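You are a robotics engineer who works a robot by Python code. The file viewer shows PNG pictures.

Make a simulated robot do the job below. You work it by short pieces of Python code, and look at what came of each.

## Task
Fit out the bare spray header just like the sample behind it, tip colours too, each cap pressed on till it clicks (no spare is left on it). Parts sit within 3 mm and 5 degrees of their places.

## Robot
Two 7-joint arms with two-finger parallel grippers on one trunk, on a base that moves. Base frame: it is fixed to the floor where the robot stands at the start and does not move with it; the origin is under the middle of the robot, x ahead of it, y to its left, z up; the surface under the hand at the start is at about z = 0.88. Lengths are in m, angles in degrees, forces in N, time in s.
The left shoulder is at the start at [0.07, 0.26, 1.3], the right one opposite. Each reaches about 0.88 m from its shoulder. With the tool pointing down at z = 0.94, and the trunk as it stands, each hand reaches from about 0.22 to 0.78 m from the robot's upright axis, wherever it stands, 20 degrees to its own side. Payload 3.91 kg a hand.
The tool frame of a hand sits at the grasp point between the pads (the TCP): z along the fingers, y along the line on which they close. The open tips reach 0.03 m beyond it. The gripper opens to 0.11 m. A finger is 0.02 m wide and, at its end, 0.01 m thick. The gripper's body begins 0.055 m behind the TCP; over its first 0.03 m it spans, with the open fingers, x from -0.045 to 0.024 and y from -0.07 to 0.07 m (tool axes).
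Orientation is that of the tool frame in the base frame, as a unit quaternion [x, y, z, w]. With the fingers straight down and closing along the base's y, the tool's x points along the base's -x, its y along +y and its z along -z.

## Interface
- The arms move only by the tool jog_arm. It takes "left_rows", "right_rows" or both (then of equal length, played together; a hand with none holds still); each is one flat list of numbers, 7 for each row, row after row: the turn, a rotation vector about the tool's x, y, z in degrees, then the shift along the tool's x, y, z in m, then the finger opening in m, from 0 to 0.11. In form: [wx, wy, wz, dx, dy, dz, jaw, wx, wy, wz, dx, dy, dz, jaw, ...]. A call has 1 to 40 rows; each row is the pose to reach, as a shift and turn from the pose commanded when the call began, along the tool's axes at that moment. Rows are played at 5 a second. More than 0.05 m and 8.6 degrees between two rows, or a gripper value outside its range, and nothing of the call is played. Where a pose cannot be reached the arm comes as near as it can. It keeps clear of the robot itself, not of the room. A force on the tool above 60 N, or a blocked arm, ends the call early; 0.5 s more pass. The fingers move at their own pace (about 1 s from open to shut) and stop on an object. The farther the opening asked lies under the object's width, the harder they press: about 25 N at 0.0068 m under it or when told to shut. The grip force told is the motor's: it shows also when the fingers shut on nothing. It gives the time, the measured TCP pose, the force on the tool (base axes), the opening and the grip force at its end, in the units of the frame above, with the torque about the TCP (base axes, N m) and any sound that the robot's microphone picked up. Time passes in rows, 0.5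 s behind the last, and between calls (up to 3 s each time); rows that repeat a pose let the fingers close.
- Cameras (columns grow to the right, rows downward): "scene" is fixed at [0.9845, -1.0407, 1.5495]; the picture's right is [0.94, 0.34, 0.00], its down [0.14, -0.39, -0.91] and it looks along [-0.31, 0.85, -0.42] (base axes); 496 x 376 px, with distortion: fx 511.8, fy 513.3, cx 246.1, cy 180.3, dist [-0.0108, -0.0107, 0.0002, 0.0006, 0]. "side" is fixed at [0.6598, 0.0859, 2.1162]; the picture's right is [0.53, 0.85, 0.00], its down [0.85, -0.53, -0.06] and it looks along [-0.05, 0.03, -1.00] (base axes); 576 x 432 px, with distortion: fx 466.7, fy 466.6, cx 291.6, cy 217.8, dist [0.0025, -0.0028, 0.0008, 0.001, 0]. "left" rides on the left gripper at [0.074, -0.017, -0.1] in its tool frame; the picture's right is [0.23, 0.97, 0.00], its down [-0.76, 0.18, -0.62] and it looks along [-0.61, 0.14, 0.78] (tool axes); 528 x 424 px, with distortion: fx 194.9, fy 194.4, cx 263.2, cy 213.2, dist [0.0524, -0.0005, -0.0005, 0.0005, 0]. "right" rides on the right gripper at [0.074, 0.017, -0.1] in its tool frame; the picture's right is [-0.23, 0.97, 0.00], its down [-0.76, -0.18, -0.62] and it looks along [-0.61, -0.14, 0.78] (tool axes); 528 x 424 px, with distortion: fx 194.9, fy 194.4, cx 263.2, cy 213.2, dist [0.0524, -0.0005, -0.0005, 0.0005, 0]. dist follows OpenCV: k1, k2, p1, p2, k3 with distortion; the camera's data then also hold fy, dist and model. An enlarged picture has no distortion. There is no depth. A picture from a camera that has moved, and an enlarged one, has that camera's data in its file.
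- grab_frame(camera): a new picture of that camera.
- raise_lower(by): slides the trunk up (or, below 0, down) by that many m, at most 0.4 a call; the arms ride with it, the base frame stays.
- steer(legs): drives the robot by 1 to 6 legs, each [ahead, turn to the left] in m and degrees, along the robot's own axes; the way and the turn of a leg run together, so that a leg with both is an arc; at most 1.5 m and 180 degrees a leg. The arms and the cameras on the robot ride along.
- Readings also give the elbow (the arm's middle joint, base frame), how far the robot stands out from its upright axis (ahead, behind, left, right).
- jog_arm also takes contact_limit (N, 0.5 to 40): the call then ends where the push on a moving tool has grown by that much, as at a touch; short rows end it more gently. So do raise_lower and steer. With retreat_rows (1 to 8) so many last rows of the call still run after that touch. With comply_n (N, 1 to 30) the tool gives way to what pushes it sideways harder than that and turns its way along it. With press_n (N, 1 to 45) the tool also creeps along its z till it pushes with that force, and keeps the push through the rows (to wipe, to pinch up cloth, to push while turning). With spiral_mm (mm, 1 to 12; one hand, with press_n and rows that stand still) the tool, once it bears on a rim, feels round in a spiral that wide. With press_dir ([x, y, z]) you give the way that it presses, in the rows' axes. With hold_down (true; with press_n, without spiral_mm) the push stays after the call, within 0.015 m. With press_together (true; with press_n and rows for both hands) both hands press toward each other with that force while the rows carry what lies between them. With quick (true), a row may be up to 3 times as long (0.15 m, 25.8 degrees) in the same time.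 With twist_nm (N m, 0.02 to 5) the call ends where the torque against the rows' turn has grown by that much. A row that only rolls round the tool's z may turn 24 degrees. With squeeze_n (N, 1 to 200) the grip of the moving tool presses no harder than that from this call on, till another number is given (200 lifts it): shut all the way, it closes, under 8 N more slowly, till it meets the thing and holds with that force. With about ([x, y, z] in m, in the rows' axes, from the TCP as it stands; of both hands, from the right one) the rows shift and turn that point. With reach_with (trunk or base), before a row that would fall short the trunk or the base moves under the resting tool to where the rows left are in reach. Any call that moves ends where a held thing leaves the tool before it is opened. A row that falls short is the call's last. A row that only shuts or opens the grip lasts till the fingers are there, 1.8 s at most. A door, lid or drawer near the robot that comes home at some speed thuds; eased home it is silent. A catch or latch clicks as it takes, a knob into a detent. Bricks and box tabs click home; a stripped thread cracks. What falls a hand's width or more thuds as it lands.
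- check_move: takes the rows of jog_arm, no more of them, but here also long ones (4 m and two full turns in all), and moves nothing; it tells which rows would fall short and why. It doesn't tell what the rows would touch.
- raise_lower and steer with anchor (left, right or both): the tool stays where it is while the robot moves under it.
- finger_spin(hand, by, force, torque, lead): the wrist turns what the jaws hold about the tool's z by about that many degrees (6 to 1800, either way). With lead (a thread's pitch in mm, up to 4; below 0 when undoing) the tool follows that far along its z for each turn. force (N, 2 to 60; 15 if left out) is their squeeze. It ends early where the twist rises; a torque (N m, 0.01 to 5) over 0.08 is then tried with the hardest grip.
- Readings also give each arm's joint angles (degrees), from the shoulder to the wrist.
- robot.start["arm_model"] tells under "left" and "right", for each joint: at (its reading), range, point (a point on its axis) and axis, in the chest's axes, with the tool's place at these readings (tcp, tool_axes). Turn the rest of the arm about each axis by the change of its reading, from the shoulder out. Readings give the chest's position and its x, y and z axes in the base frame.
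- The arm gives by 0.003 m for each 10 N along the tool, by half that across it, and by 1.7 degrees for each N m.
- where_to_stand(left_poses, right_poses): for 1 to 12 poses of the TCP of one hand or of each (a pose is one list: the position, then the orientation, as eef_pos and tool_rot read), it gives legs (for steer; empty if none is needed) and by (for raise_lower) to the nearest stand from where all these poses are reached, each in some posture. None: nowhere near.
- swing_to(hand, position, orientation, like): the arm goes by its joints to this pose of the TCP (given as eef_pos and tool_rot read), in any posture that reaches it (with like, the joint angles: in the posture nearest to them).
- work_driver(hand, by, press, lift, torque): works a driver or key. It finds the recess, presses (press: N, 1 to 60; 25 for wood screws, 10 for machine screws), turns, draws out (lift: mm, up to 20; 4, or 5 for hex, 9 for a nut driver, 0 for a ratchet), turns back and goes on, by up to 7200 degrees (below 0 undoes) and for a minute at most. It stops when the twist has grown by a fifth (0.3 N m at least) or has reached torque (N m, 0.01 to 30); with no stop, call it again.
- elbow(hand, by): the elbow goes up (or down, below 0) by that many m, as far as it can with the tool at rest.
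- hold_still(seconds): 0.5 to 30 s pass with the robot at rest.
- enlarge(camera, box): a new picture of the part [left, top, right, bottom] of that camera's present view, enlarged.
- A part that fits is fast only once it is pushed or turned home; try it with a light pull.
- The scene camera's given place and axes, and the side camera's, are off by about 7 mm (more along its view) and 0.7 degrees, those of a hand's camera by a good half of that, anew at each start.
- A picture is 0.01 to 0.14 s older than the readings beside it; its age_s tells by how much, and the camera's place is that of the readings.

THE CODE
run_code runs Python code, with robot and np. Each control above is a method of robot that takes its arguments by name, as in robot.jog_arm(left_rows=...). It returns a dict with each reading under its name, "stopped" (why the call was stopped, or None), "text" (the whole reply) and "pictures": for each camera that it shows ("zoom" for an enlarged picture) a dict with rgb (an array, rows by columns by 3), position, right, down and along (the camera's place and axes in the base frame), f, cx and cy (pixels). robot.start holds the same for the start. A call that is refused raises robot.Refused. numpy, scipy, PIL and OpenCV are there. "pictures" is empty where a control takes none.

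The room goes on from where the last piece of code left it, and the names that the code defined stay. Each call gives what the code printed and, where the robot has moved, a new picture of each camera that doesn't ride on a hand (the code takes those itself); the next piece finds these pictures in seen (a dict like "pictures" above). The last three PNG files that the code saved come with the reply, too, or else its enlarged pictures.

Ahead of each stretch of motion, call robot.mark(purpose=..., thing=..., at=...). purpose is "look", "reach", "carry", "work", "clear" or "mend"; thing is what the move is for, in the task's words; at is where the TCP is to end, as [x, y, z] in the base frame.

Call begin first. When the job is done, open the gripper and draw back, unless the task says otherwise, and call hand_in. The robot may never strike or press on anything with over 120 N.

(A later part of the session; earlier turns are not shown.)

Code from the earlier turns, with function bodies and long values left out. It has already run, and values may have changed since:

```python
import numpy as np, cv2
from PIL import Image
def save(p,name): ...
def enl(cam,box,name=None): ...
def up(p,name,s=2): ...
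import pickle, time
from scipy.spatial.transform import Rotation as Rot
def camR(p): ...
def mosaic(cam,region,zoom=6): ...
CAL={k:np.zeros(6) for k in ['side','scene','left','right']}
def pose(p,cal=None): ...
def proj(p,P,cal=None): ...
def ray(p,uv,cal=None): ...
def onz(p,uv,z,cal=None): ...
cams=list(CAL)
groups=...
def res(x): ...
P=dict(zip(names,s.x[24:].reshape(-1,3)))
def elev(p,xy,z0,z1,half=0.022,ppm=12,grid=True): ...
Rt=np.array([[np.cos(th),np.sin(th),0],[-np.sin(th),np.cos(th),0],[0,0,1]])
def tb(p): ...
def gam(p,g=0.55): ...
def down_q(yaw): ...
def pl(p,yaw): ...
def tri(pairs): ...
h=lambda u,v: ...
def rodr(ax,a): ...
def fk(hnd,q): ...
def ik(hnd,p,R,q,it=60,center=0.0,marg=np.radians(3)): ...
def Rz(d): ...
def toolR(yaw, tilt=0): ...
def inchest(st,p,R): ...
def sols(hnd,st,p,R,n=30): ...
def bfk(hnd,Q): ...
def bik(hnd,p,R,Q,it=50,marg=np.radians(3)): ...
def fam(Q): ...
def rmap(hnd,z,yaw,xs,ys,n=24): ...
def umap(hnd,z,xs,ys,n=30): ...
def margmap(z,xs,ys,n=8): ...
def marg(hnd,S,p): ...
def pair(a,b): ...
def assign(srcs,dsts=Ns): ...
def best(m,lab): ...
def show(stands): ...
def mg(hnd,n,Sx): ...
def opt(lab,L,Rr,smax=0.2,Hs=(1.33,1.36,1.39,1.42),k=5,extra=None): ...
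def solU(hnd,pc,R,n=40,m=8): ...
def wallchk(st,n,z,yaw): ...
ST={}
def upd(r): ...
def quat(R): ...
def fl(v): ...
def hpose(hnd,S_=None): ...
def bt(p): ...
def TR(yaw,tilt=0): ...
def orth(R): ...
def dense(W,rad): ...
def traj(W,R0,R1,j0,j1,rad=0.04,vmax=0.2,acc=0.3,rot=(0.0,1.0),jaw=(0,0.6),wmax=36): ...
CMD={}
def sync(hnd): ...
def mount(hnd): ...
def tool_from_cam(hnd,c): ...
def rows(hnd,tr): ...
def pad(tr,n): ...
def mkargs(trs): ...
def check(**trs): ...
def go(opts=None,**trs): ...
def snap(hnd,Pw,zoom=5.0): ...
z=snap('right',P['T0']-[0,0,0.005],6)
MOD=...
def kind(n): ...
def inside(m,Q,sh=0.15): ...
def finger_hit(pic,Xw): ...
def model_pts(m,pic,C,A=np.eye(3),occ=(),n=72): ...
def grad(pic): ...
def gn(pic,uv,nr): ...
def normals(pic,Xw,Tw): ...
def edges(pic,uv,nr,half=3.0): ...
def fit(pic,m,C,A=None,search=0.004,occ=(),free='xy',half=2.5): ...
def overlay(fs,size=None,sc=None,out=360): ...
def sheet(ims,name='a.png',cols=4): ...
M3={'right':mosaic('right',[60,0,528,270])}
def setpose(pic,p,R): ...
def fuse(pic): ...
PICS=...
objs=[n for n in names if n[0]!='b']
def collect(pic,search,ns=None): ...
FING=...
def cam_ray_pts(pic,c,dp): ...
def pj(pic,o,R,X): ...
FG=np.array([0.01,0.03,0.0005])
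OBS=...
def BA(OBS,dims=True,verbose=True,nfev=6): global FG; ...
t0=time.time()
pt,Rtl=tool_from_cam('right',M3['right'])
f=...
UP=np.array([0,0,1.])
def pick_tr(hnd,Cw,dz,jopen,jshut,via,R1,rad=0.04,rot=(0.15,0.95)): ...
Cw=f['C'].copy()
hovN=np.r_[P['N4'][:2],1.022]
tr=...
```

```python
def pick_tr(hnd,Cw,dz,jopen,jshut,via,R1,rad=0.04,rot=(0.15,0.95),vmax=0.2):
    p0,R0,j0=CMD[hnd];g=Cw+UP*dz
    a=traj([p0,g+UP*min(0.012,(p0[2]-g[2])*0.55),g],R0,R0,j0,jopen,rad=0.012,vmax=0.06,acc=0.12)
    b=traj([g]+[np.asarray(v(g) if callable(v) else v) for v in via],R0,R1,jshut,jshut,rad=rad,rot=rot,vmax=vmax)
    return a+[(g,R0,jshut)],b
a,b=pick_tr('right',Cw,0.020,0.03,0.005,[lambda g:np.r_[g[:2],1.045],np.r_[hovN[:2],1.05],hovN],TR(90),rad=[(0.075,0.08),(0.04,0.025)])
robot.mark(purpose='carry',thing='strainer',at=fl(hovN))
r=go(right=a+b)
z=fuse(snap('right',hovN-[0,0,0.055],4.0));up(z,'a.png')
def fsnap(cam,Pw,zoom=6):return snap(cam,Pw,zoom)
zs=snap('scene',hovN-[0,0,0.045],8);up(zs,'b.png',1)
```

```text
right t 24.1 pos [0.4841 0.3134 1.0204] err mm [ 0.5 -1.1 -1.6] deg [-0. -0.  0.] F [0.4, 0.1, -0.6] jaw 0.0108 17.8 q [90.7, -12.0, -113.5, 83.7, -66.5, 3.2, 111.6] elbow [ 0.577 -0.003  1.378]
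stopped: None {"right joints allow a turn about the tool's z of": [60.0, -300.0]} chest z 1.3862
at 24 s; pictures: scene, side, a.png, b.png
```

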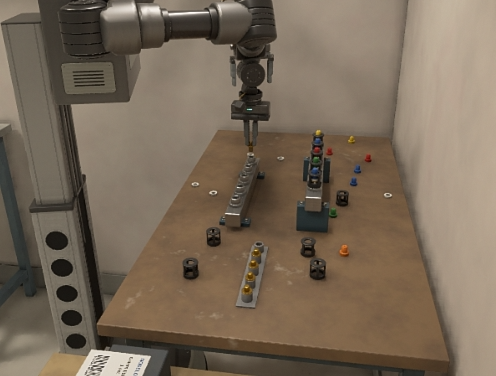

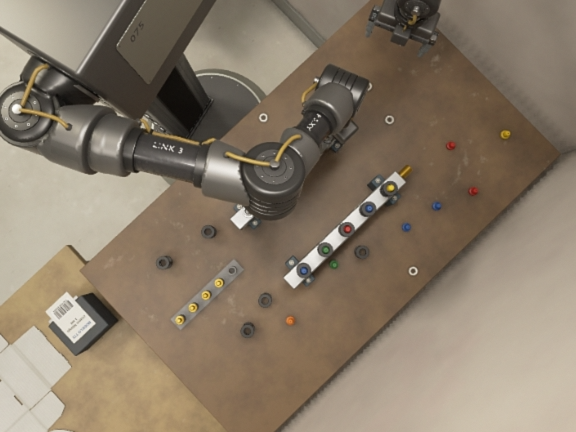

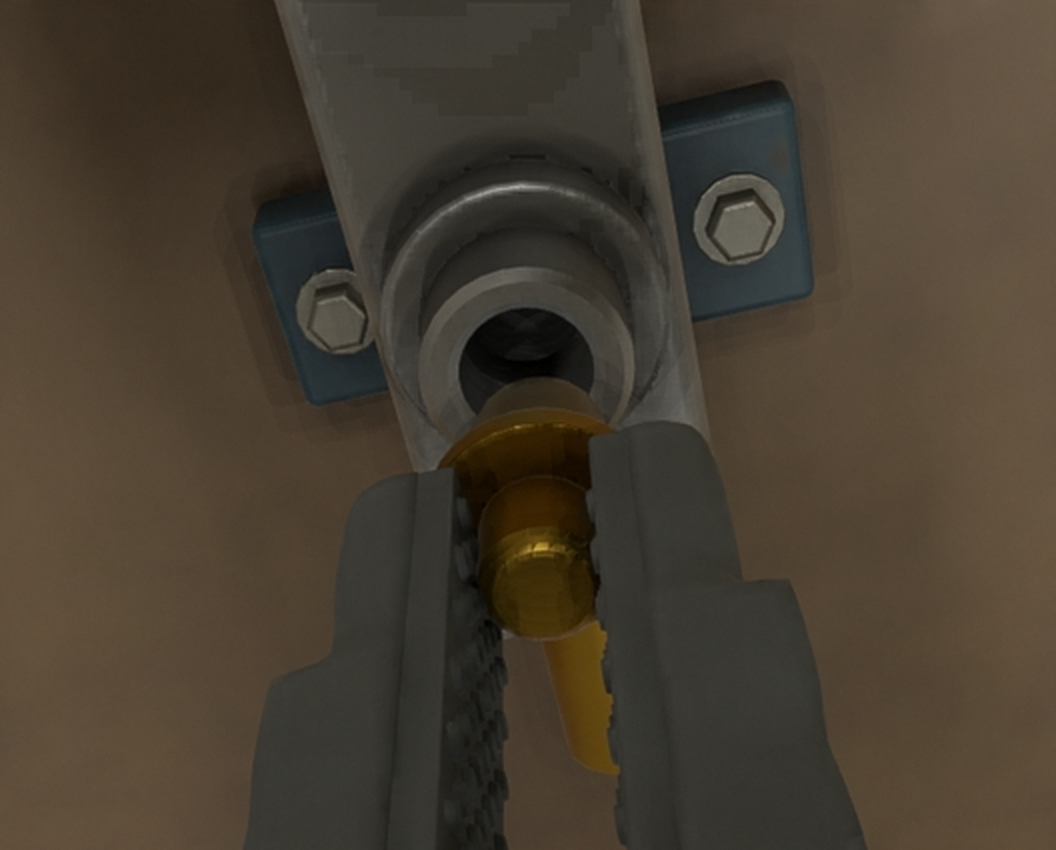

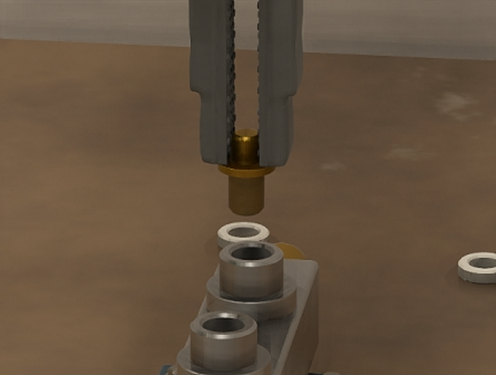

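```python
Image.fromarray(elev(zs,hovN[:2],0.945,1.015,ppm=9)).save('b.png')
MOD['Th']=dict(sol=MOD['T']['sol']+[(6.7,-30,-14,0)],cir=MOD['T']['cir']+[(6.7,-29.8)],lin=[(5.85,-10,-2.5),(6.7,-29,-16)])
pt,Rtl=tool_from_cam('right',z)
Ch=pt-UP*0.020
fh=fit(z,MOD['Th'],Ch,search=0.002);fh2=fit(z,MOD['Th'],fh['C'],search=0,free='xyz')
fn=fit(z,MOD['N'],P['N4'],search=0.003,occ=[(MOD['Th'],fh['C'],np.eye(3))]);fn2=fit(z,MOD['N'],fn['C'],search=0,free='xyz',occ=[(MOD['Th'],fh['C'],np.eye(3))])
for f in(fh,fh2,fn,fn2):print(round(f['q'],2),f['n'],(f['C']-pt)@Rtl*1000,tb(f['C'])*1000)
fs=fit(zs,MOD['Th'],fh['C'],search=0.003,free='xy');print('scene',fs['q'],tb(fs['C'])*1000)
fsn=fit(zs,MOD['N'],P['N4'],search=0.002,free='xy');print('scene',fsn['q'],tb(fsn['C'])*1000)
sheet([overlay([fh,fn],out=500),overlay([fs,fsn],out=500)])
```

```text
0.66 154 [ 0.7929 -0.3833 20.0003] [ 537.1545  209.6509 1001.2378]
0.73 155 [ 1.8745  0.0069 17.9504] [ 536.7639  208.5701 1003.288 ]
0.97 151 [-0.7705 -1.2048 68.9556] [537.9823 211.1966 952.2821]
0.97 151 [-0.6953 -1.1923 68.7508] [537.9698 211.1215 952.4869]
scene 0.6666666666666666 [ 535.5097  209.4753 1001.2378]
scene 0.8140703517587939 [537.0823 210.5238 952.2821]
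at 24 s; pictures: b.png, a.png
```

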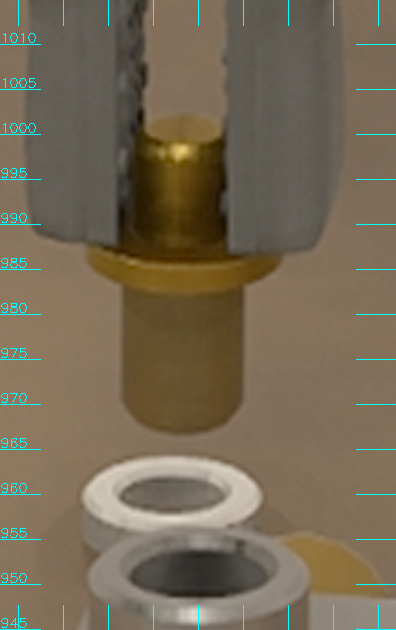

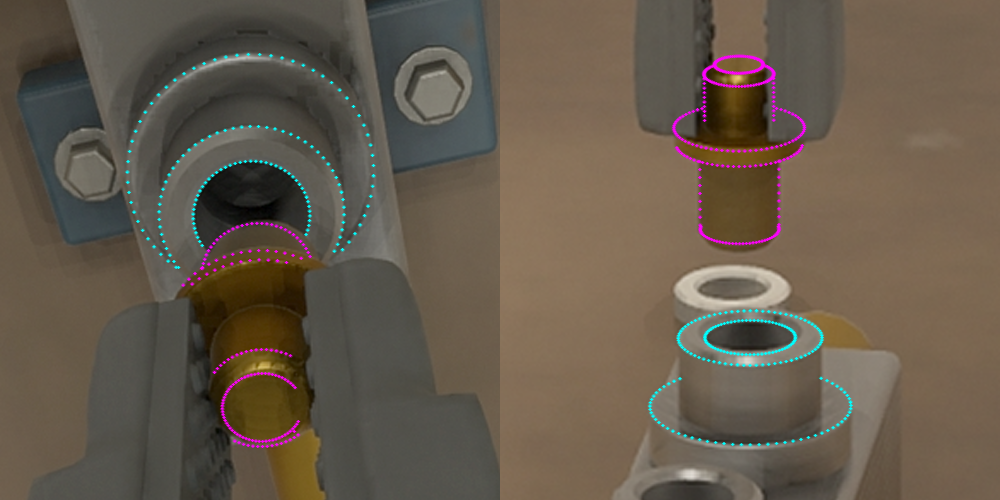

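```python
z6=fuse(snap('right',pt-[0,0,0.038],6.0))
MOD['Th']=dict(sol=MOD['T']['sol']+[(6.7,-30,-14,0),(5.5,-32,-30,0)],cir=[(11.06,-11.33),(10.9,-14.1),(5.9,-11.2),(5.85,-1.9),(6.7,-30.2)],lin=[(5.9,-10,-2.5),(6.7,-29,-16)])
def scan(pic,m,C,R,xs_,ys_):
    X,Tn,gid=model_pts(m,pic,C);uv,nr=normals(pic,C+X/1000,Tn);out={}
    G=np.array([[a,b,0] for a in xs_ for b in ys_])@R.T/1000;g=np.minimum(gn(pic,proj(pic,(C+X/1000)[None]+G[:,None]),nr[None]),6)
    for k in np.unique(gid):
        sc=g[:,gid==k].mean(1).reshape(len(xs_),len(ys_));i,j=np.unravel_index(sc.argmax(),sc.shape);print(k,(gid==k).sum(),round(xs_[i],2),round(ys_[j],2),round(sc.max(),1))
scan(z6,MOD['Th'],Ch,Rtl,np.arange(-2,3,0.1),np.arange(-1,1,0.1))
fh=fit(z6,MOD['Th'],Ch+Rtl@[0.0012,0,0],search=0.0015);fn=fit(z6,MOD['N'],P['N4'],search=0.003,occ=[(MOD['Th'],fh['C'],np.eye(3))])
for f in(fh,fn):print(round(f['q'],2),f['n'],(f['C']-pt)@Rtl*1000)
sheet([overlay(fh,out=700)])
```

```text
0 10 0.3 -0.0 6.0
1 14 -0.9 -0.2 5.9
2 18 0.8 0.1 5.1
3 34 0.8 -0.0 4.7
4 30 1.0 0.3 5.1
0.84 114 [ 0.8004  0.1508 19.9998]
0.88 139 [-0.8055 -1.1628 68.9556]
at 24 s; pictures: a.png
```

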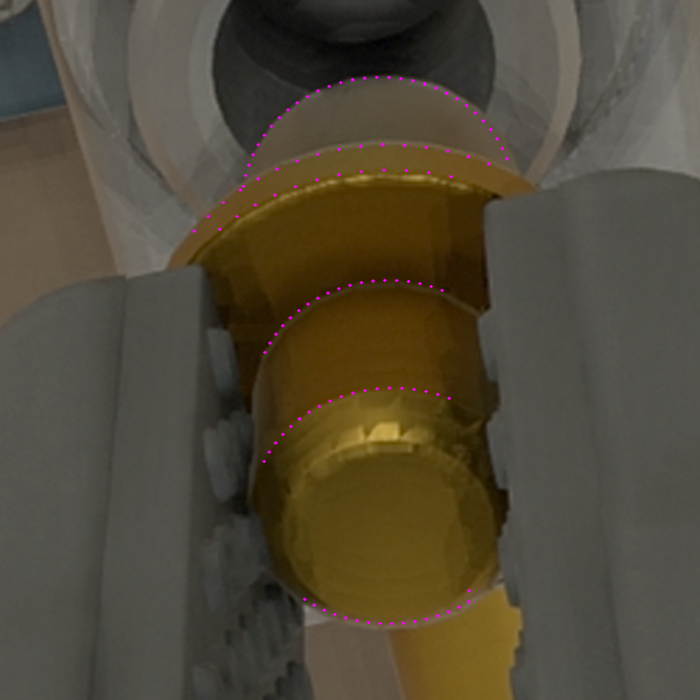

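```python
def insert(hnd,d_xy,drop,lead,limit=6,vmax=0.035,opts=None):
    """shift sideways within the first `lead` m, then straight down by `drop` in all"""
    p0,R0,j=CMD[hnd];d=np.r_[d_xy[:2],0]
    tr=traj([p0,p0+d-UP*lead*0.6,p0+d-UP*drop],R0,R0,j,j,rad=lead*0.4,vmax=vmax,acc=0.08)
    robot.mark(purpose='carry',thing=THING,at=fl(tr[-1][0]))
    return go(opts=dict(contact_limit=limit,**(opts or {})),**{hnd:tr})
THING='strainer'
CMD['right'][0]=P['N4']-(fn['C']-pt)
d=fn['C']-fh['C'];print(d)
r=insert('right',d,-d[2]-0.0142+0.0004,0.012)
z=fuse(snap('right',P['N4'],5.0));zs=snap('scene',P['N4']+[0,0,0.005],8)
Image.fromarray(np.hstack([z['rgb'][:375],zs['rgb']])).save('a.png');print(r['text'][-300:])
```

```text
[ 0.001   0.0018 -0.049 ]
right t 26.1 pos [0.4844 0.3155 0.9871] err mm [0.8 0.2 1. ] deg [ 0.   0.  -0.1] F [-0.9, -0.8, 0.2] jaw 0.0108 18.3 q [86.8, -13.1, -116.0, 79.1, -64.6, 1.6, 108.7] elbow [0.568 0.002 1.355]
stopped: None {"right joints allow a turn about the tool's z of": [70.0, -290.0]} chest z 1.3862
w a turn about the tool's z of: [70.0, -290.0]
trunk travel left (down, up): [-0.899, 0.041]
robot x, y, heading: [0.1086, 0.0523, 26.8]
stands out: [0.551, 0.284, 0.533, 0.328]
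chest position: [0.1086, 0.0537, 1.3862]
chest axes: [[0.8915, 0.453, 0.0], [-0.453, 0.8915, -0.0001], [0.0, 0.0001, 1.0]]
at 26 s; pictures: scene, side, a.png
```

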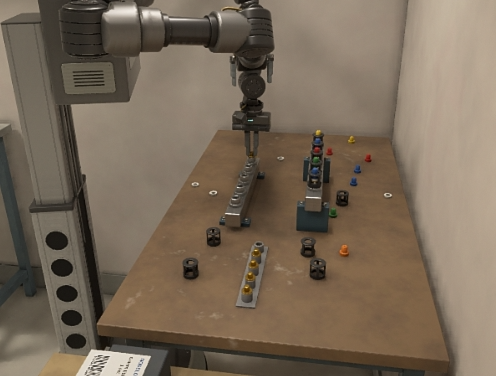

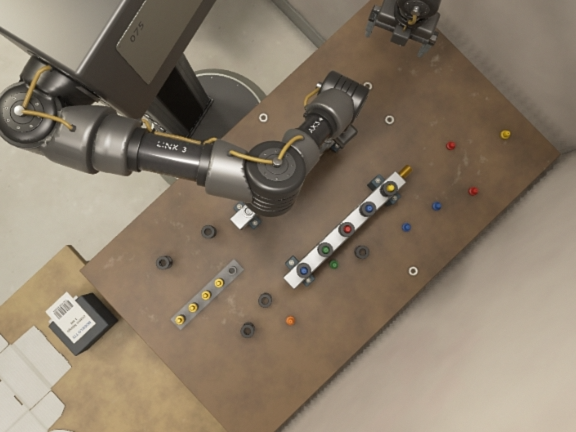

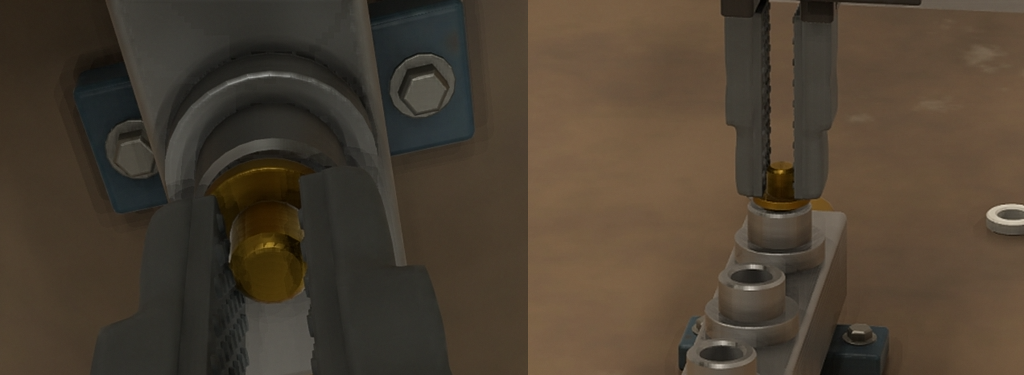

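```python
pt,Rtl=tool_from_cam('right',z)
fh=fit(z,MOD['Th'],pt+Rtl@[0.0008,0.0001,0.02],search=0.001,occ=[(MOD['N'],P['N4'],np.eye(3))]);fn=fit(z,MOD['N'],P['N4'],search=0.002,occ=[(MOD['Th'],fh['C'],np.eye(3))],free='xyz')
for f in(fh,fn):print(round(f['q'],2),f['n'],(f['C']-pt)@Rtl*1000)
Image.fromarray(np.hstack([elev(zs,P['N4'][:2],0.935,0.975,ppm=10),overlay([fh,fn],out=400)])).save('a.png')
```

```text
0.89 81 [ 0.7732  0.0223 19.9999]
0.98 60 [ 2.0424  1.0042 33.8702]
at 26 s; pictures: a.png
```

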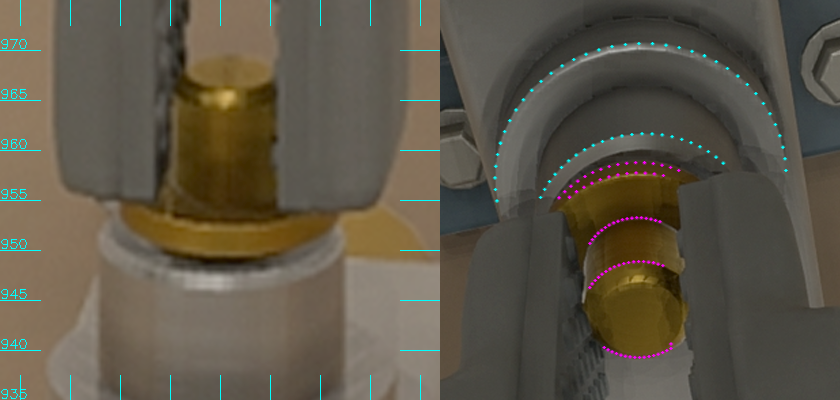

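```python
def traj(W,R0,R1,j0,j1,rad=0.04,vmax=0.2,acc=0.3,rot=(0.0,1.0),jaw=(0,0.6),wmax=36,soft=0.0):
    X,s=dense(W,rad);ds=s[1]-s[0];u=s/s[-1]
    def sm(u,ab):x=np.clip((u-ab[0])/(ab[1]-ab[0]),0,1);return 0.5*x+0.5*x*x*(3-2*x)
    rv=Rot.from_matrix(R1@R0.T).as_rotvec();ang=np.degrees(np.linalg.norm(rv))*sm(u,rot)
    d1=np.gradient(X,ds,axis=0);k=np.linalg.norm(np.gradient(d1,ds,axis=0),axis=1)
    v=np.minimum(vmax,np.sqrt(acc*1.3/np.maximum(k,1e-6)));v=np.minimum(v,wmax/np.maximum(np.gradient(ang,ds),1e-6))
    if soft:v=np.minimum(v,0.012+(s[-1]-s)*soft)
    v=np.maximum(v,0.01);v[0]=v[-1]=0.004
    for i in range(1,len(v)):v[i]=min(v[i],np.sqrt(v[i-1]**2+2*acc*ds))
    for i in range(len(v)-2,-1,-1):v[i]=min(v[i],np.sqrt(v[i+1]**2+2*acc*0.7*ds))
    t=np.r_[0,np.cumsum(ds/((v[1:]+v[:-1])/2))];n=int(np.ceil(t[-1]/0.2));out=[]
    for tt in np.linspace(0,t[-1],n+1)[1:]:
        ss=np.interp(tt,t,s);uu=ss/s[-1]
        out.append((np.array([np.interp(ss,s,X[:,k]) for k in range(3)]),Rot.from_rotvec(rv*sm(uu,rot)).as_matrix()@R0,j0+(j1-j0)*np.clip((uu-jaw[0])/(jaw[1]-jaw[0]),0,1)))
    return out
def pick_tr(hnd,Cw,dz,jopen,jshut,via,R1,rad=0.04,rot=(0.15,0.9),vmax=0.2):
    p0,R0,j0=CMD[hnd];g=Cw+UP*dz
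    a=traj([p0,g+UP*min(0.012,(p0[2]-g[2])*0.55),g],R0,R0,j0,jopen,rad=0.012,vmax=0.06,acc=0.12)
    b=traj([g]+[np.asarray(v(g) if callable(v) else v) for v in via],R0,R1,jshut,jshut,rad=rad,rot=rot,vmax=vmax,soft=2.5)
    return a+[(g,R0,jshut)],b
def leave_tr(hnd,jrel,via,R1,j1,rad,down=0.0,rot=(0.15,0.9),jaw=(0.3,0.7)):
    p0,R0,j0=CMD[hnd];p=p0-UP*down;a=[(p,R0,j0)] if down else []
    return a+[(p,R0,jrel)]+traj([p]+[np.asarray(v(p) if callable(v) else v) for v in via],R0,R1,jrel,j1,rad=rad,rot=rot,jaw=jaw,soft=2.5)
def at(n,z):return np.r_[P[n][:2],z]
def above(z):return lambda g:np.r_[g[:2],z]
ERR=[]
def locate(hnd,n,m,zoom=5.5,search=0.004,occ=(),aim=None,free='xy',tag=''):
    """part n in the hand's picture; returns its place in the frame of the commanded pose"""
    z=fuse(snap(hnd,P[n]-UP*0.006 if aim is None else aim,zoom));p,R=tool_from_cam(hnd,z);pc,Rc,_=CMD[hnd]
    # height: mean of the readings and of the command
    p2=p.copy();p2[2]=(p[2]+pc[2])/2;setpose(z,p2,R)
    return z,p2,R
CMD['right'][0]=CMD['right'][0]+Rt.T@np.array([0.8,0.5,1.2])/1000
hov=at('T1',P['T1'][2]+0.03+0.012)
tr=leave_tr('right',0.026,[above(1.025),at('T1',1.02),hov],TR(90),0.03,[(0.025,0.05),(0.09,0.05)],down=0.0012)
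print(len(tr));robot.mark(purpose='reach',thing='strainer',at=fl(hov))
r=go(right=tr)
z,pt,Rtl=locate('right','T1',MOD['T'])
MOD['T']['cir']=[(11.06,-11.33),(10.9,-14.1),(4.11,0.02),(5.9,-1.8),(5.9,-11.2)]
f=fit(z,MOD['T'],P['T1'],search=0.004);f2=fit(z,MOD['T'],f['C'],search=0,free='xyz')
for q in(f,f2):print(q['q'],(q['C']-pt)@Rtl*1000,'tool-cmd',tb(P['T1']-(q['C']-pt)-CMD['right'][0])*1000)
zs=snap('scene',P['N4']+[0,0,0.005],8)
Image.fromarray(np.hstack([elev(zs,P['N4'][:2],0.935,0.975,ppm=10),overlay(f,out=400)])).save('a.png')
```

```text
23
right t 31.3 pos [ 0.6567 -0.1222  0.9596] err mm [ 1.5  0.8 -0.8] deg [ 0.3 -0.1  0. ] F [0.3, -0.1, -0.4] jaw 0.0299 0.0 q [86.6, 56.8, -123.7, 109.7, -55.4, -13.4, 64.7] elbow [ 0.553 -0.435  1.36 ]
stopped: None {"right joints allow a turn about the tool's z of": [110.0, -240.0]} chest z 1.3895
0.6774193548387096 [ 0.6832  1.4759 41.4573] tool-cmd [ 1.4507  0.5201 -0.5395]
0.6903225806451613 [ 0.8365  1.4899 41.1438] tool-cmd [ 1.4649  0.6747 -0.8523]
at 31 s; pictures: scene, side, a.png
```

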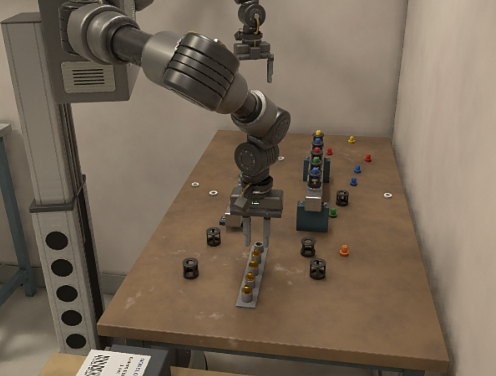

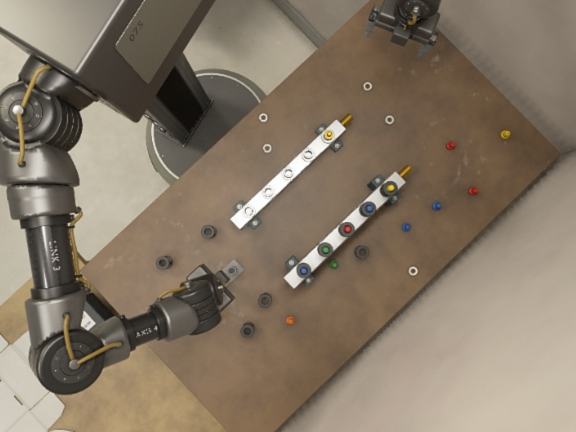

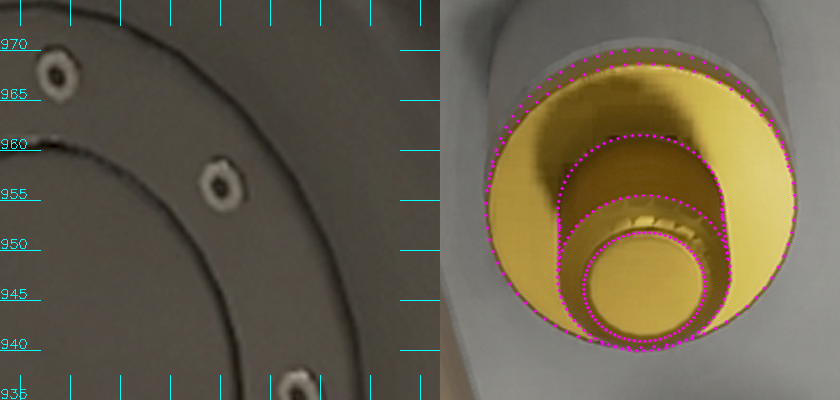

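```python
def adopt(hnd,true_p,gain=0.7):CMD[hnd][0]=CMD[hnd][0]+gain*(true_p-CMD[hnd][0])
def fetch_strainer(tn,nn,f,pt):
    adopt('right',P[tn]-(f['C']-pt))
    hv=at(nn,P[nn][2]+0.052+0.007)
    a,b=pick_tr('right',P[tn],0.020,0.028,0.005,[above(1.04),at(nn,1.04),hv],TR(90),rad=[(0.07,0.08),(0.04,0.025)])
    robot.mark(purpose='carry',thing='strainer',at=fl(hv));go(right=a+b)
    return look_strainer(nn)
def look_strainer(nn):
    z,pt,Rtl=locate('right',nn,None,aim=CMD['right'][0]-UP*0.04)
    fh=fit(z,MOD['Th'],pt+Rtl@[0,0,0.02],search=0.002);occ=[(MOD['Th'],fh['C'],np.eye(3))]
    fn=fit(z,MOD['N'],P[nn],search=0.003,occ=occ);fn2=fit(z,MOD['N'],fn['C'],search=0,occ=occ,free='xyz')
    for q in(fh,fn,fn2):print(round(q['q'],2),q['n'],(q['C']-pt)@Rtl*1000)
    print('tool-cmd',tb(P[nn]-(fn['C']-pt)-CMD['right'][0])*1000,'offset',tb(fn['C']-fh['C'])*1000)
    zs=snap('scene',P[nn]+[0,0,0.02],8)
    Image.fromarray(np.hstack([elev(zs,P[nn][:2],0.945,0.995,ppm=8),overlay([fh,fn],out=400)])).save('a.png')
    return fh,fn,pt
fh,fn,pt=fetch_strainer('T1','N3',f,pt)
```

```text
right t 37.6 pos [0.4988 0.2455 1.0103] err mm [ 1.1 -0.5 -0.9] deg [0.2 0.1 0. ] F [0.1, 0.2, -0.1] jaw 0.0107 22.4 q [88.2, -1.7, -113.2, 96.9, -67.0, -4.6, 113.4] elbow [ 0.607 -0.066  1.368]
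stopped: None {"right joints allow a turn about the tool's z of": [60.0, -300.0]} chest z 1.3944
0.78 108 [ 0.4328  0.0834 19.9988]
0.86 132 [-0.3719  0.2294 58.8845]
0.86 132 [-0.357   0.2322 58.8464]
tool-cmd [ 0.3126 -0.5564 -0.1173] offset [ -0.2012   0.9265 -38.8828]
at 38 s; pictures: scene, side, a.png
```

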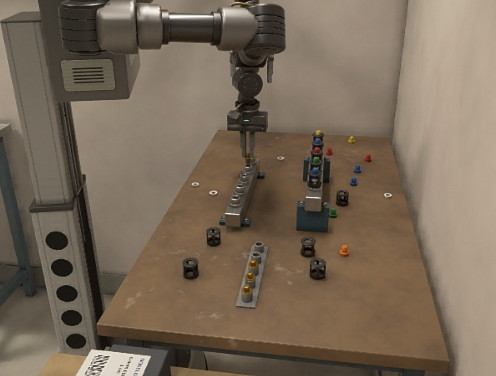

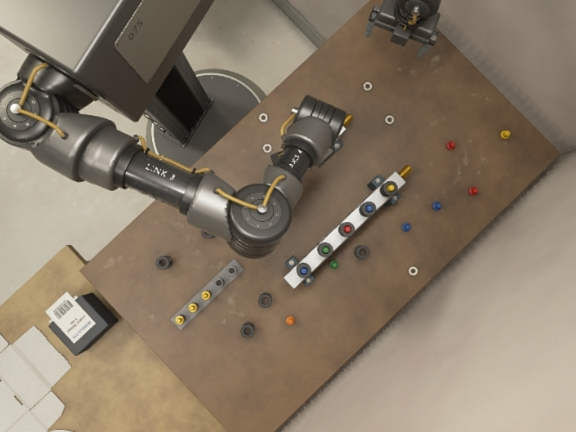

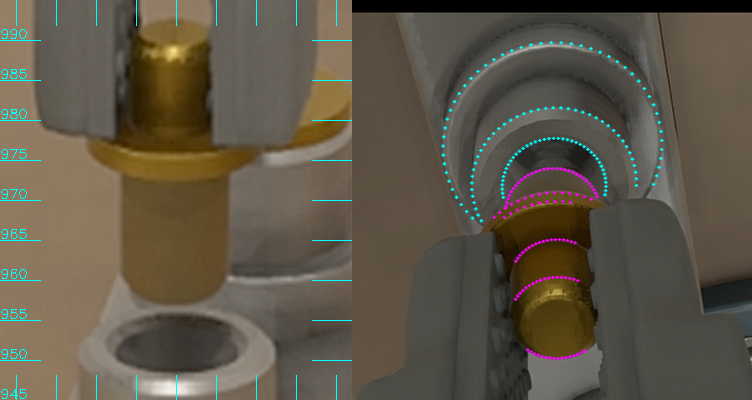

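```python
def seat_strainer(nn,fh,fn,pt):
    d=fn['C']-fh['C'];adopt('right',P[nn]-(fn['C']-pt),0.5)
    r=insert('right',d*0.9,-d[2]-0.0142+0.0008,0.006)
    F=np.array(r['right_wrist_force']);z,pt,Rtl=locate('right',nn,None,aim=CMD['right'][0]-UP*0.035)
    fh2=fit(z,MOD['Th'],pt+(fh['C']-tool_from_cam('right',fh['pic'])[0]),search=0.001,occ=[(MOD['N'],P[nn],np.eye(3))])
    print('in hand',(fh2['C']-pt)@Rtl*1000,'top z',fh2['C'][2])
    zs=snap('scene',P[nn]+[0,0,0.01],8);im=elev(zs,P[nn][:2],0.935,0.975,ppm=8)
    return (r['stopped'] is None and np.linalg.norm(F)<6),im
def next_strainer(tn):
    hov=at(tn,P[tn][2]+0.03+0.012)
    tr=leave_tr('right',0.026,[above(1.025),at(tn,1.02),hov],TR(90),0.03,[(0.025,0.05),(0.09,0.05)])
    robot.mark(purpose='reach',thing='strainer',at=fl(hov));go(right=tr)
    z,pt,Rtl=locate('right',tn,None);f=fit(z,MOD['T'],P[tn],search=0.004)
    print(f['q'],(f['C']-pt)@Rtl*1000,'tool-cmd',tb(P[tn]-(f['C']-pt)-CMD['right'][0])*1000)
    return f,pt
ok,im=seat_strainer('N3',fh,fn,pt)
if ok:f,pt=next_strainer('T2');Image.fromarray(np.hstack([im,overlay(f,out=320)])).save('a.png')
else:Image.fromarray(im).save('a.png')
```

```text
right t 39.2 pos [0.4972 0.2461 0.9858] err mm [-0.4 -0.4  0.1] deg [0.2 0.1 0. ] F [-0.8, -0.7, 0.2] jaw 0.0107 22.8 q [85.4, -2.3, -114.8, 94.2, -65.6, -6.4, 111.4] elbow [ 0.603 -0.06   1.353]
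stopped: None {"right joints allow a turn about the tool's z of": [60.0, -300.0]} chest z 1.3945
in hand [ 0.4336  0.0446 19.9985] top z 0.965786592150834
right t 44.1 pos [ 0.6637 -0.1684  0.9593] err mm [-0.8 -0.4 -1.1] deg [ 0.3 -0.1  0. ] F [0.6, 0.1, 0.5] jaw 0.0295 0.1 q [86.2, 63.4, -123.3, 108.2, -54.9, -12.3, 56.7] elbow [ 0.523 -0.466  1.359]
stopped: None {"right joints allow a turn about the tool's z of": [110.0, -230.0]} chest z 1.3911
0.7115384615384616 [ 0.9787 -0.1507 41.7907] tool-cmd [-0.2633  0.8206 -0.2065]
at 44 s; pictures: scene, side, a.png
```

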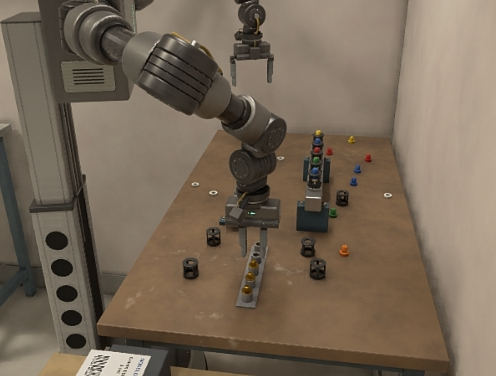

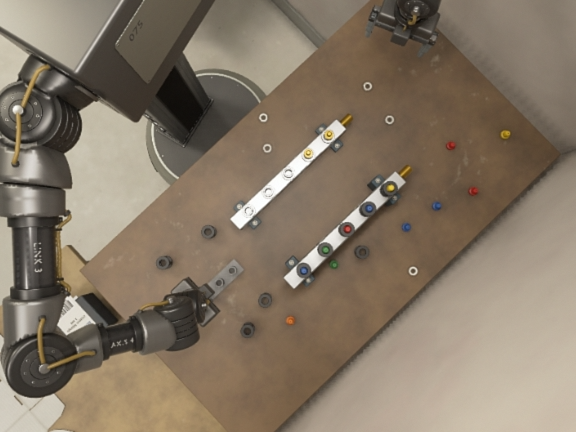

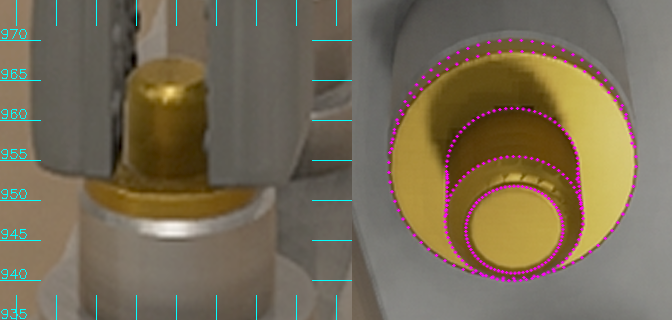

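```python
def cycle_strainer(tn,nn,nxt):
    global f,pt,fh,fn
    fh,fn,pt=fetch_strainer(tn,nn,f,pt);d=fn['C']-fh['C']
    if not(fh['q']>0.65 and fn['q']>0.7 and np.linalg.norm(d[:2])<0.0028 and 0.009<ST['right_gripper_width']<0.0125):print('LOOK');return False
    im0=overlay([fh,fn],out=320)
    ok,im=seat_strainer(nn,fh,fn,pt);ims=[im0,im]
    if ok and nxt:f,pt=next_strainer(nxt);ims.append(overlay(f,out=320))
    Image.fromarray(np.hstack(ims)).save('a.png');return ok
cycle_strainer('T2','N2','T3')
```

```text
right t 50.4 pos [0.5126 0.1777 1.0102] err mm [ 0.8  0.1 -1. ] deg [0.3 0.  0. ] F [-0.6, 0.1, -1.1] jaw 0.0107 22.2 q [87.1, 8.6, -112.0, 109.0, -69.3, -10.0, 114.4] elbow [ 0.624 -0.131  1.362]
stopped: None {"right joints allow a turn about the tool's z of": [60.0, -290.0]} chest z 1.3927
0.81 110 [ 0.6668  0.0116 19.9974]
0.88 136 [ 0.652   0.3664 58.8737]
0.88 137 [ 0.6522  0.3671 58.8711]
tool-cmd [ 0.3461  0.4199 -0.1241] offset [ -0.3419   0.168  -38.876 ]
right t 52.0 pos [0.5121 0.1777 0.9856] err mm [ 0.5 -0.3 -0.1] deg [ 0.4 -0.   0. ] F [0.5, 2.9, 1.4] jaw 0.0107 21.8 q [84.1, 8.4, -113.4, 106.3, -67.8, -12.5, 112.0] elbow [ 0.622 -0.131  1.342]
stopped: None {"right joints allow a turn about the tool's z of": [60.0, -290.0]} chest z 1.3927
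in hand [ 0.6383 -0.0857 19.9962] top z 0.965851718048245
right t 56.8 pos [ 0.6732 -0.2151  0.9599] err mm [-0.5 -2.1 -0.5] deg [0.1 0.1 0. ] F [0.2, 0.3, 0.9] jaw 0.0297 0.1 q [83.7, 69.3, -120.1, 104.7, -55.5, -10.7, 48.0] elbow [ 0.495 -0.495  1.362]
stopped: None {"right joints allow a turn about the tool's z of": [120.0, -220.0]} chest z 1.3945
0.7403846153846154 [-0.578  -0.6499 41.9354] tool-cmd [-0.5746 -0.571  -0.0634]
at 57 s; pictures: scene, side, a.png
```

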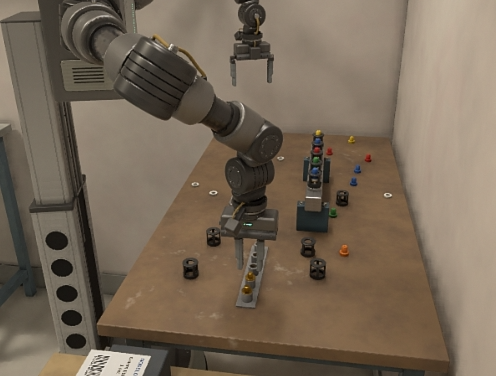

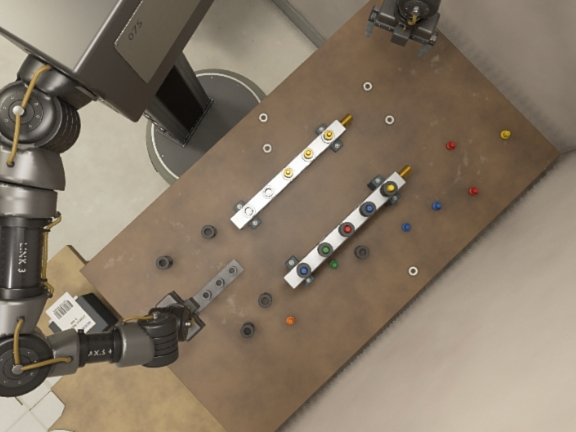

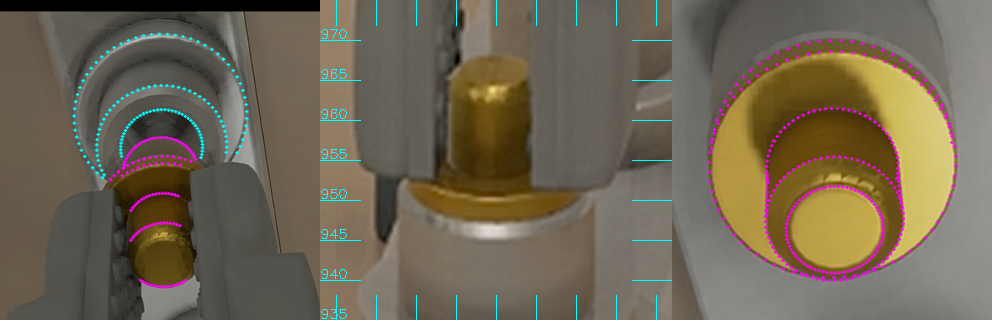

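```python
cycle_strainer('T3','N1','T4')
```

```text
right t 63.1 pos [0.5254 0.1098 1.0109] err mm [-0.5  0.6 -0.3] deg [0.1 0.1 0. ] F [-0.6, -0.1, -0.2] jaw 0.0108 22.2 q [88.1, 18.2, -114.9, 118.9, -68.1, -13.5, 113.9] elbow [ 0.632 -0.192  1.367]
stopped: None {"right joints allow a turn about the tool's z of": [60.0, -290.0]} chest z 1.3928
0.82 109 [ 0.555   0.0338 19.9998]
0.87 135 [ 0.0707 -0.2014 59.1303]
0.87 135 [ 0.0456 -0.206  59.1925]
tool-cmd [-0.1051  0.0426  0.1305] offset [  0.1715   0.5029 -39.1306]
right t 64.7 pos [0.5264 0.1099 0.9858] err mm [0.5 0.2 0.3] deg [0.1 0.1 0. ] F [0.4, -0.4, -0.7] jaw 0.0108 22.5 q [84.9, 17.8, -116.0, 115.7, -66.8, -15.9, 111.0] elbow [ 0.63  -0.191  1.347]
stopped: None {"right joints allow a turn about the tool's z of": [60.0, -290.0]} chest z 1.3928
in hand [ 0.567   0.0025 20.0003] top z 0.965871721861709
right t 69.5 pos [ 0.6827 -0.2589  0.9586] err mm [-0.3 -0.9 -1.8] deg [0.1 0.1 0. ] F [-0.5, -0.3, -0.1] jaw 0.0298 0.0 q [86.1, 73.3, -123.8, 100.9, -53.2, -7.6, 40.7] elbow [ 0.477 -0.508  1.368]
stopped: None {"right joints allow a turn about the tool's z of": [130.0, -210.0]} chest z 1.3939
0.6858974358974359 [ 1.2309 -0.6982 41.2302] tool-cmd [-0.674   1.2016 -0.7686]
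at 70 s; pictures: scene, side, a.png
```

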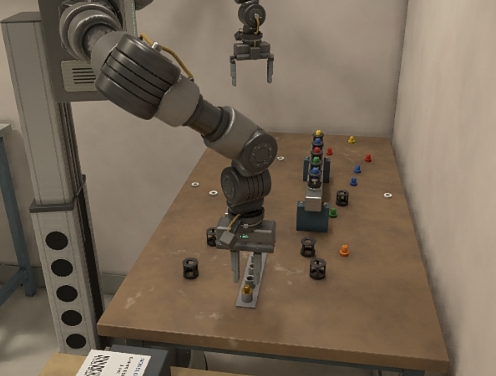

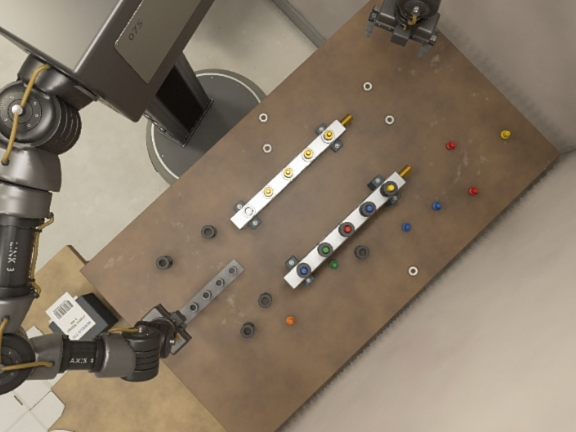

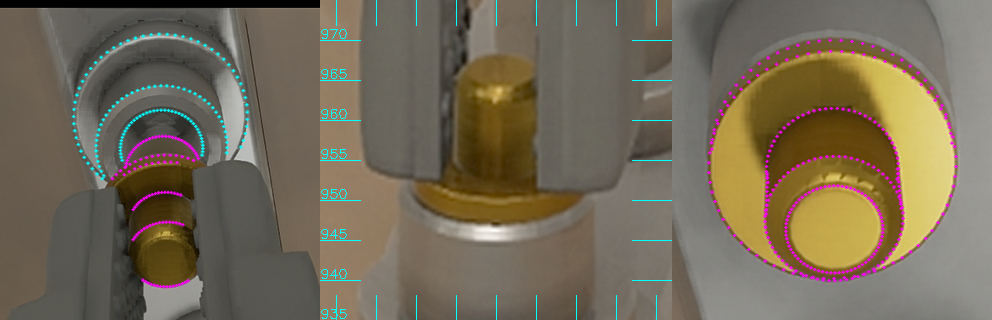

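```python
cycle_strainer('T4','N0',None)
pickle.dump((P,CAL,MOD,CMD),open('state.pkl','wb'))
```

```text
right t 75.6 pos [0.5422 0.0404 1.0126] err mm [ 2.2 -0.4  1.4] deg [-0.   0.2  0. ] F [-0.4, 0.4, -0.6] jaw 0.0108 22.7 q [87.1, 30.1, -114.1, 126.5, -70.3, -16.8, 109.2] elbow [ 0.625 -0.274  1.362]
stopped: None {"right joints allow a turn about the tool's z of": [60.0, -280.0]} chest z 1.3887
0.76 107 [ 0.1245  0.1508 20.0006]
0.87 129 [-0.912   1.0446 59.7281]
0.85 129 [-0.8763  1.0509 59.6363]
tool-cmd [ 1.2579 -0.8949  0.7243] offset [ -1.0356   1.0252 -39.7244]
right t 77.1 pos [0.5403 0.04   0.9858] err mm [ 0.7 -1.2  0.6] deg [-0.   0.2  0.2] F [0.7, 0.0, 3.5] jaw 0.0108 22.3 q [83.6, 29.7, -114.8, 123.4, -68.9, -19.6, 106.4] elbow [ 0.623 -0.27   1.338]
stopped: None {"right joints allow a turn about the tool's z of": [60.0, -280.0]} chest z 1.3888
in hand [ 0.1051  0.1613 20.0004] top z 0.9659262407481176
at 77 s; pictures: scene, side, a.png
```

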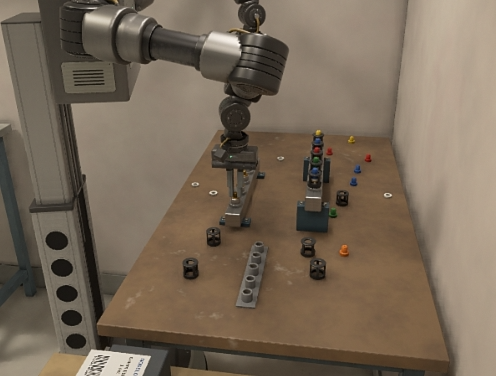

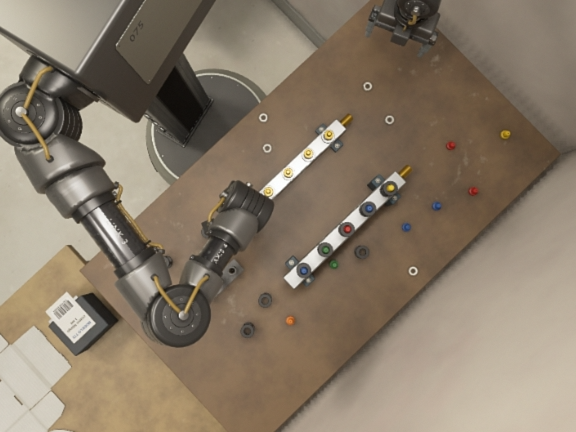

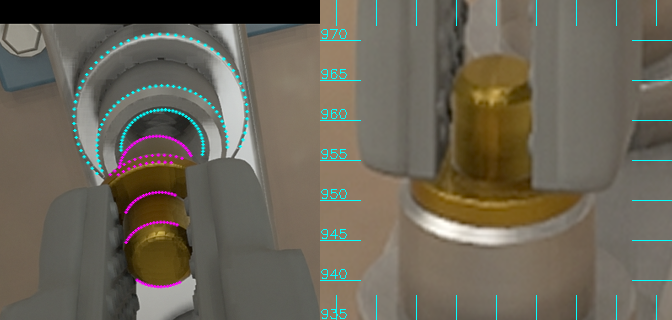

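```python
ZT=0.8807
for i in range(5):P['U%d'%i]=P['N%d'%i]+[0,0,0.0142]   # strainers in place (top of the boss)
hov=at('G1',P['G1'][2]+0.03+0.014)
tr=leave_tr('right',0.026,[above(1.025),at('G1',1.01),hov],TR(90),0.04,[(0.025,0.04),(0.06,0.055)])
check(right=tr)
robot.mark(purpose='reach',thing='gasket',at=fl(hov));r=go(right=tr)
def look_part(hnd,n,m,search=0.004,zoom=5.5):
    z,pt,Rtl=locate(hnd,n,None,zoom=zoom);f=fit(z,m,P[n],search=search);f2=fit(z,m,f['C'],search=0,free='xyz')
    for q in(f,f2):print(round(q['q'],2),q['n'],(q['C']-pt)@Rtl*1000,'tool-cmd',tb(P[n]-(q['C']-pt)-CMD[hnd][0])*1000)
    return f,f2,pt
f,f2,pt=look_part('right','G1',MOD['G'])
sheet([overlay(f,out=400)])
```

```text
check {'right': 16} every row is in reach
right t 81.4 pos [0.4186 0.1692 0.9306] err mm [0.6 0.1 0.3] deg [-0.2 -0.   0. ] F [-0.3, 0.0, 0.6] jaw 0.0397 0.0 q [76.5, -1.0, -119.0, 109.9, -67.1, -22.1, 125.2] elbow [ 0.595 -0.072  1.289]
stopped: None {"right joints allow a turn about the tool's z of": [50.0, -300.0]} chest z 1.389
0.94 154 [-0.1195  0.5145 44.3766] tool-cmd [ 0.5678 -0.043   0.3761]
0.97 154 [-0.6231  0.4348 45.3256] tool-cmd [ 0.4889 -0.5448  1.326 ]
at 81 s; pictures: scene, side, a.png
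```

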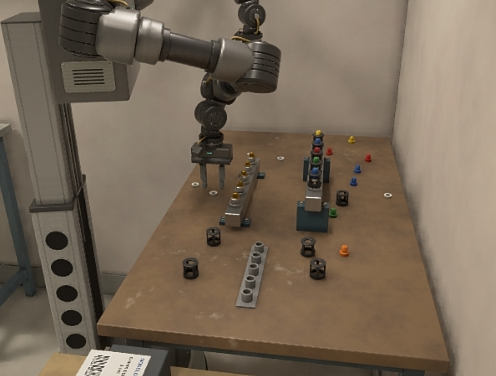

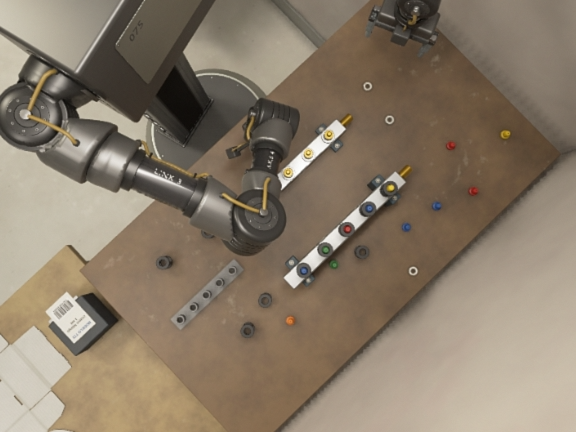

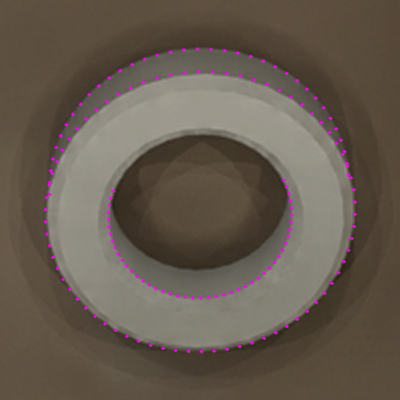

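```python
MOD['G']['cir']=[(11.05,-0.69),(6.55,-0.68),(11.0,-5.1)];MOD['G']['sol']=[(11,-5.3,-0.6,6.6)]
MOD['U']=dict(sol=MOD['T']['sol']+[(12.2,-27.5,-15.2,0),(17.2,-35,-27.8,0)],cir=[(11.06,-11.33),(10.9,-14.1),(5.9,-1.8),(5.9,-11.2),(4.11,0)],lin=[(5.9,-10,-2.5)])
def fetch(hnd,n,k,f,pt,dz,jopen,jshut,zc,zh,R1,thing,rad=None,mid=(),rot=(0.15,0.9),chk=False):
    global THING;THING=thing
    adopt(hnd,P[n]-(f['C']-pt));hv=at('U%d'%k,zh)
    a,b=pick_tr(hnd,P[n],dz,jopen,jshut,[above(zc)]+list(mid)+[at('U%d'%k,zc),hv],R1,rad=rad or [(0.09,0.06)]+[0.06]*len(mid)+[(0.035,0.018)],rot=rot)
    if chk:return check(**{hnd:a+b})
    robot.mark(purpose='carry',thing=thing,at=fl(hv));return go(**{hnd:a+b})
def look_gasket(hnd,k,dz=0.0255):
    z,pt,Rtl=locate(hnd,'U%d'%k,None,aim=CMD[hnd][0]-UP*0.04);I3=np.eye(3)
    fh=fit(z,MOD['G'],pt+Rtl@[0,0,dz],search=0.0025);fh2=fit(z,MOD['G'],fh['C'],search=0,free='xyz');occ=[(MOD['G'],fh['C'],I3)]
    fn=fit(z,MOD['N'],P['N%d'%k],search=0.003,occ=occ+[(MOD['T'],P['U%d'%k],I3)])
    fu=fit(z,MOD['U'],fn['C']+[0,0,0.0142],search=0.0012,occ=occ)
    for lab,q in(('held',fh),('held z',fh2),('port',fn),('strainer',fu)):print(lab,round(q['q'],2),q['n'],(q['C']-pt)@Rtl*1000)
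    print('tool-cmd',tb(P['N%d'%k]-(fn['C']-pt)-CMD[hnd][0])*1000,'offset',tb(fu['C']-fh['C'])*1000)
    zs=snap('scene',P['U%d'%k]+[0,0,0.005],8)
    Image.fromarray(np.hstack([elev(zs,P['U%d'%k][:2],0.945,0.995,ppm=8),overlay([fh,fn,fu],out=400)])).save('a.png')
    return fh,fn,fu,pt
fetch('right','G1',1,f,pt,0.0255,0.036,0.0155,1.025,1.0035,TR(90),'gasket')
fh,fn,fu,pt=look_gasket('right',1)
```

```text
right t 86.3 pos [0.5269 0.1084 1.0029] err mm [ 1.  -0.8 -0.6] deg [-0.2 -0.   0. ] F [0.0, -0.2, 0.0] jaw 0.021 19.5 q [88.8, 17.7, -116.7, 118.8, -66.5, -13.6, 113.9] elbow [ 0.632 -0.189  1.367]
stopped: None {"right joints allow a turn about the tool's z of": [60.0, -290.0]} chest z 1.3876
held 0.87 144 [-1.3573  0.0998 25.4966]
held z 0.94 144 [-0.744   0.2181 24.409 ]
port 0.81 86 [-1.0935 -0.1704 50.9991]
strainer 0.52 176 [-1.1791 -0.9555 36.7974]
tool-cmd [-0.0815 -0.9607 -0.3055] offset [  1.0358  -0.2072 -11.3021]
at 86 s; pictures: scene, side, a.png
```

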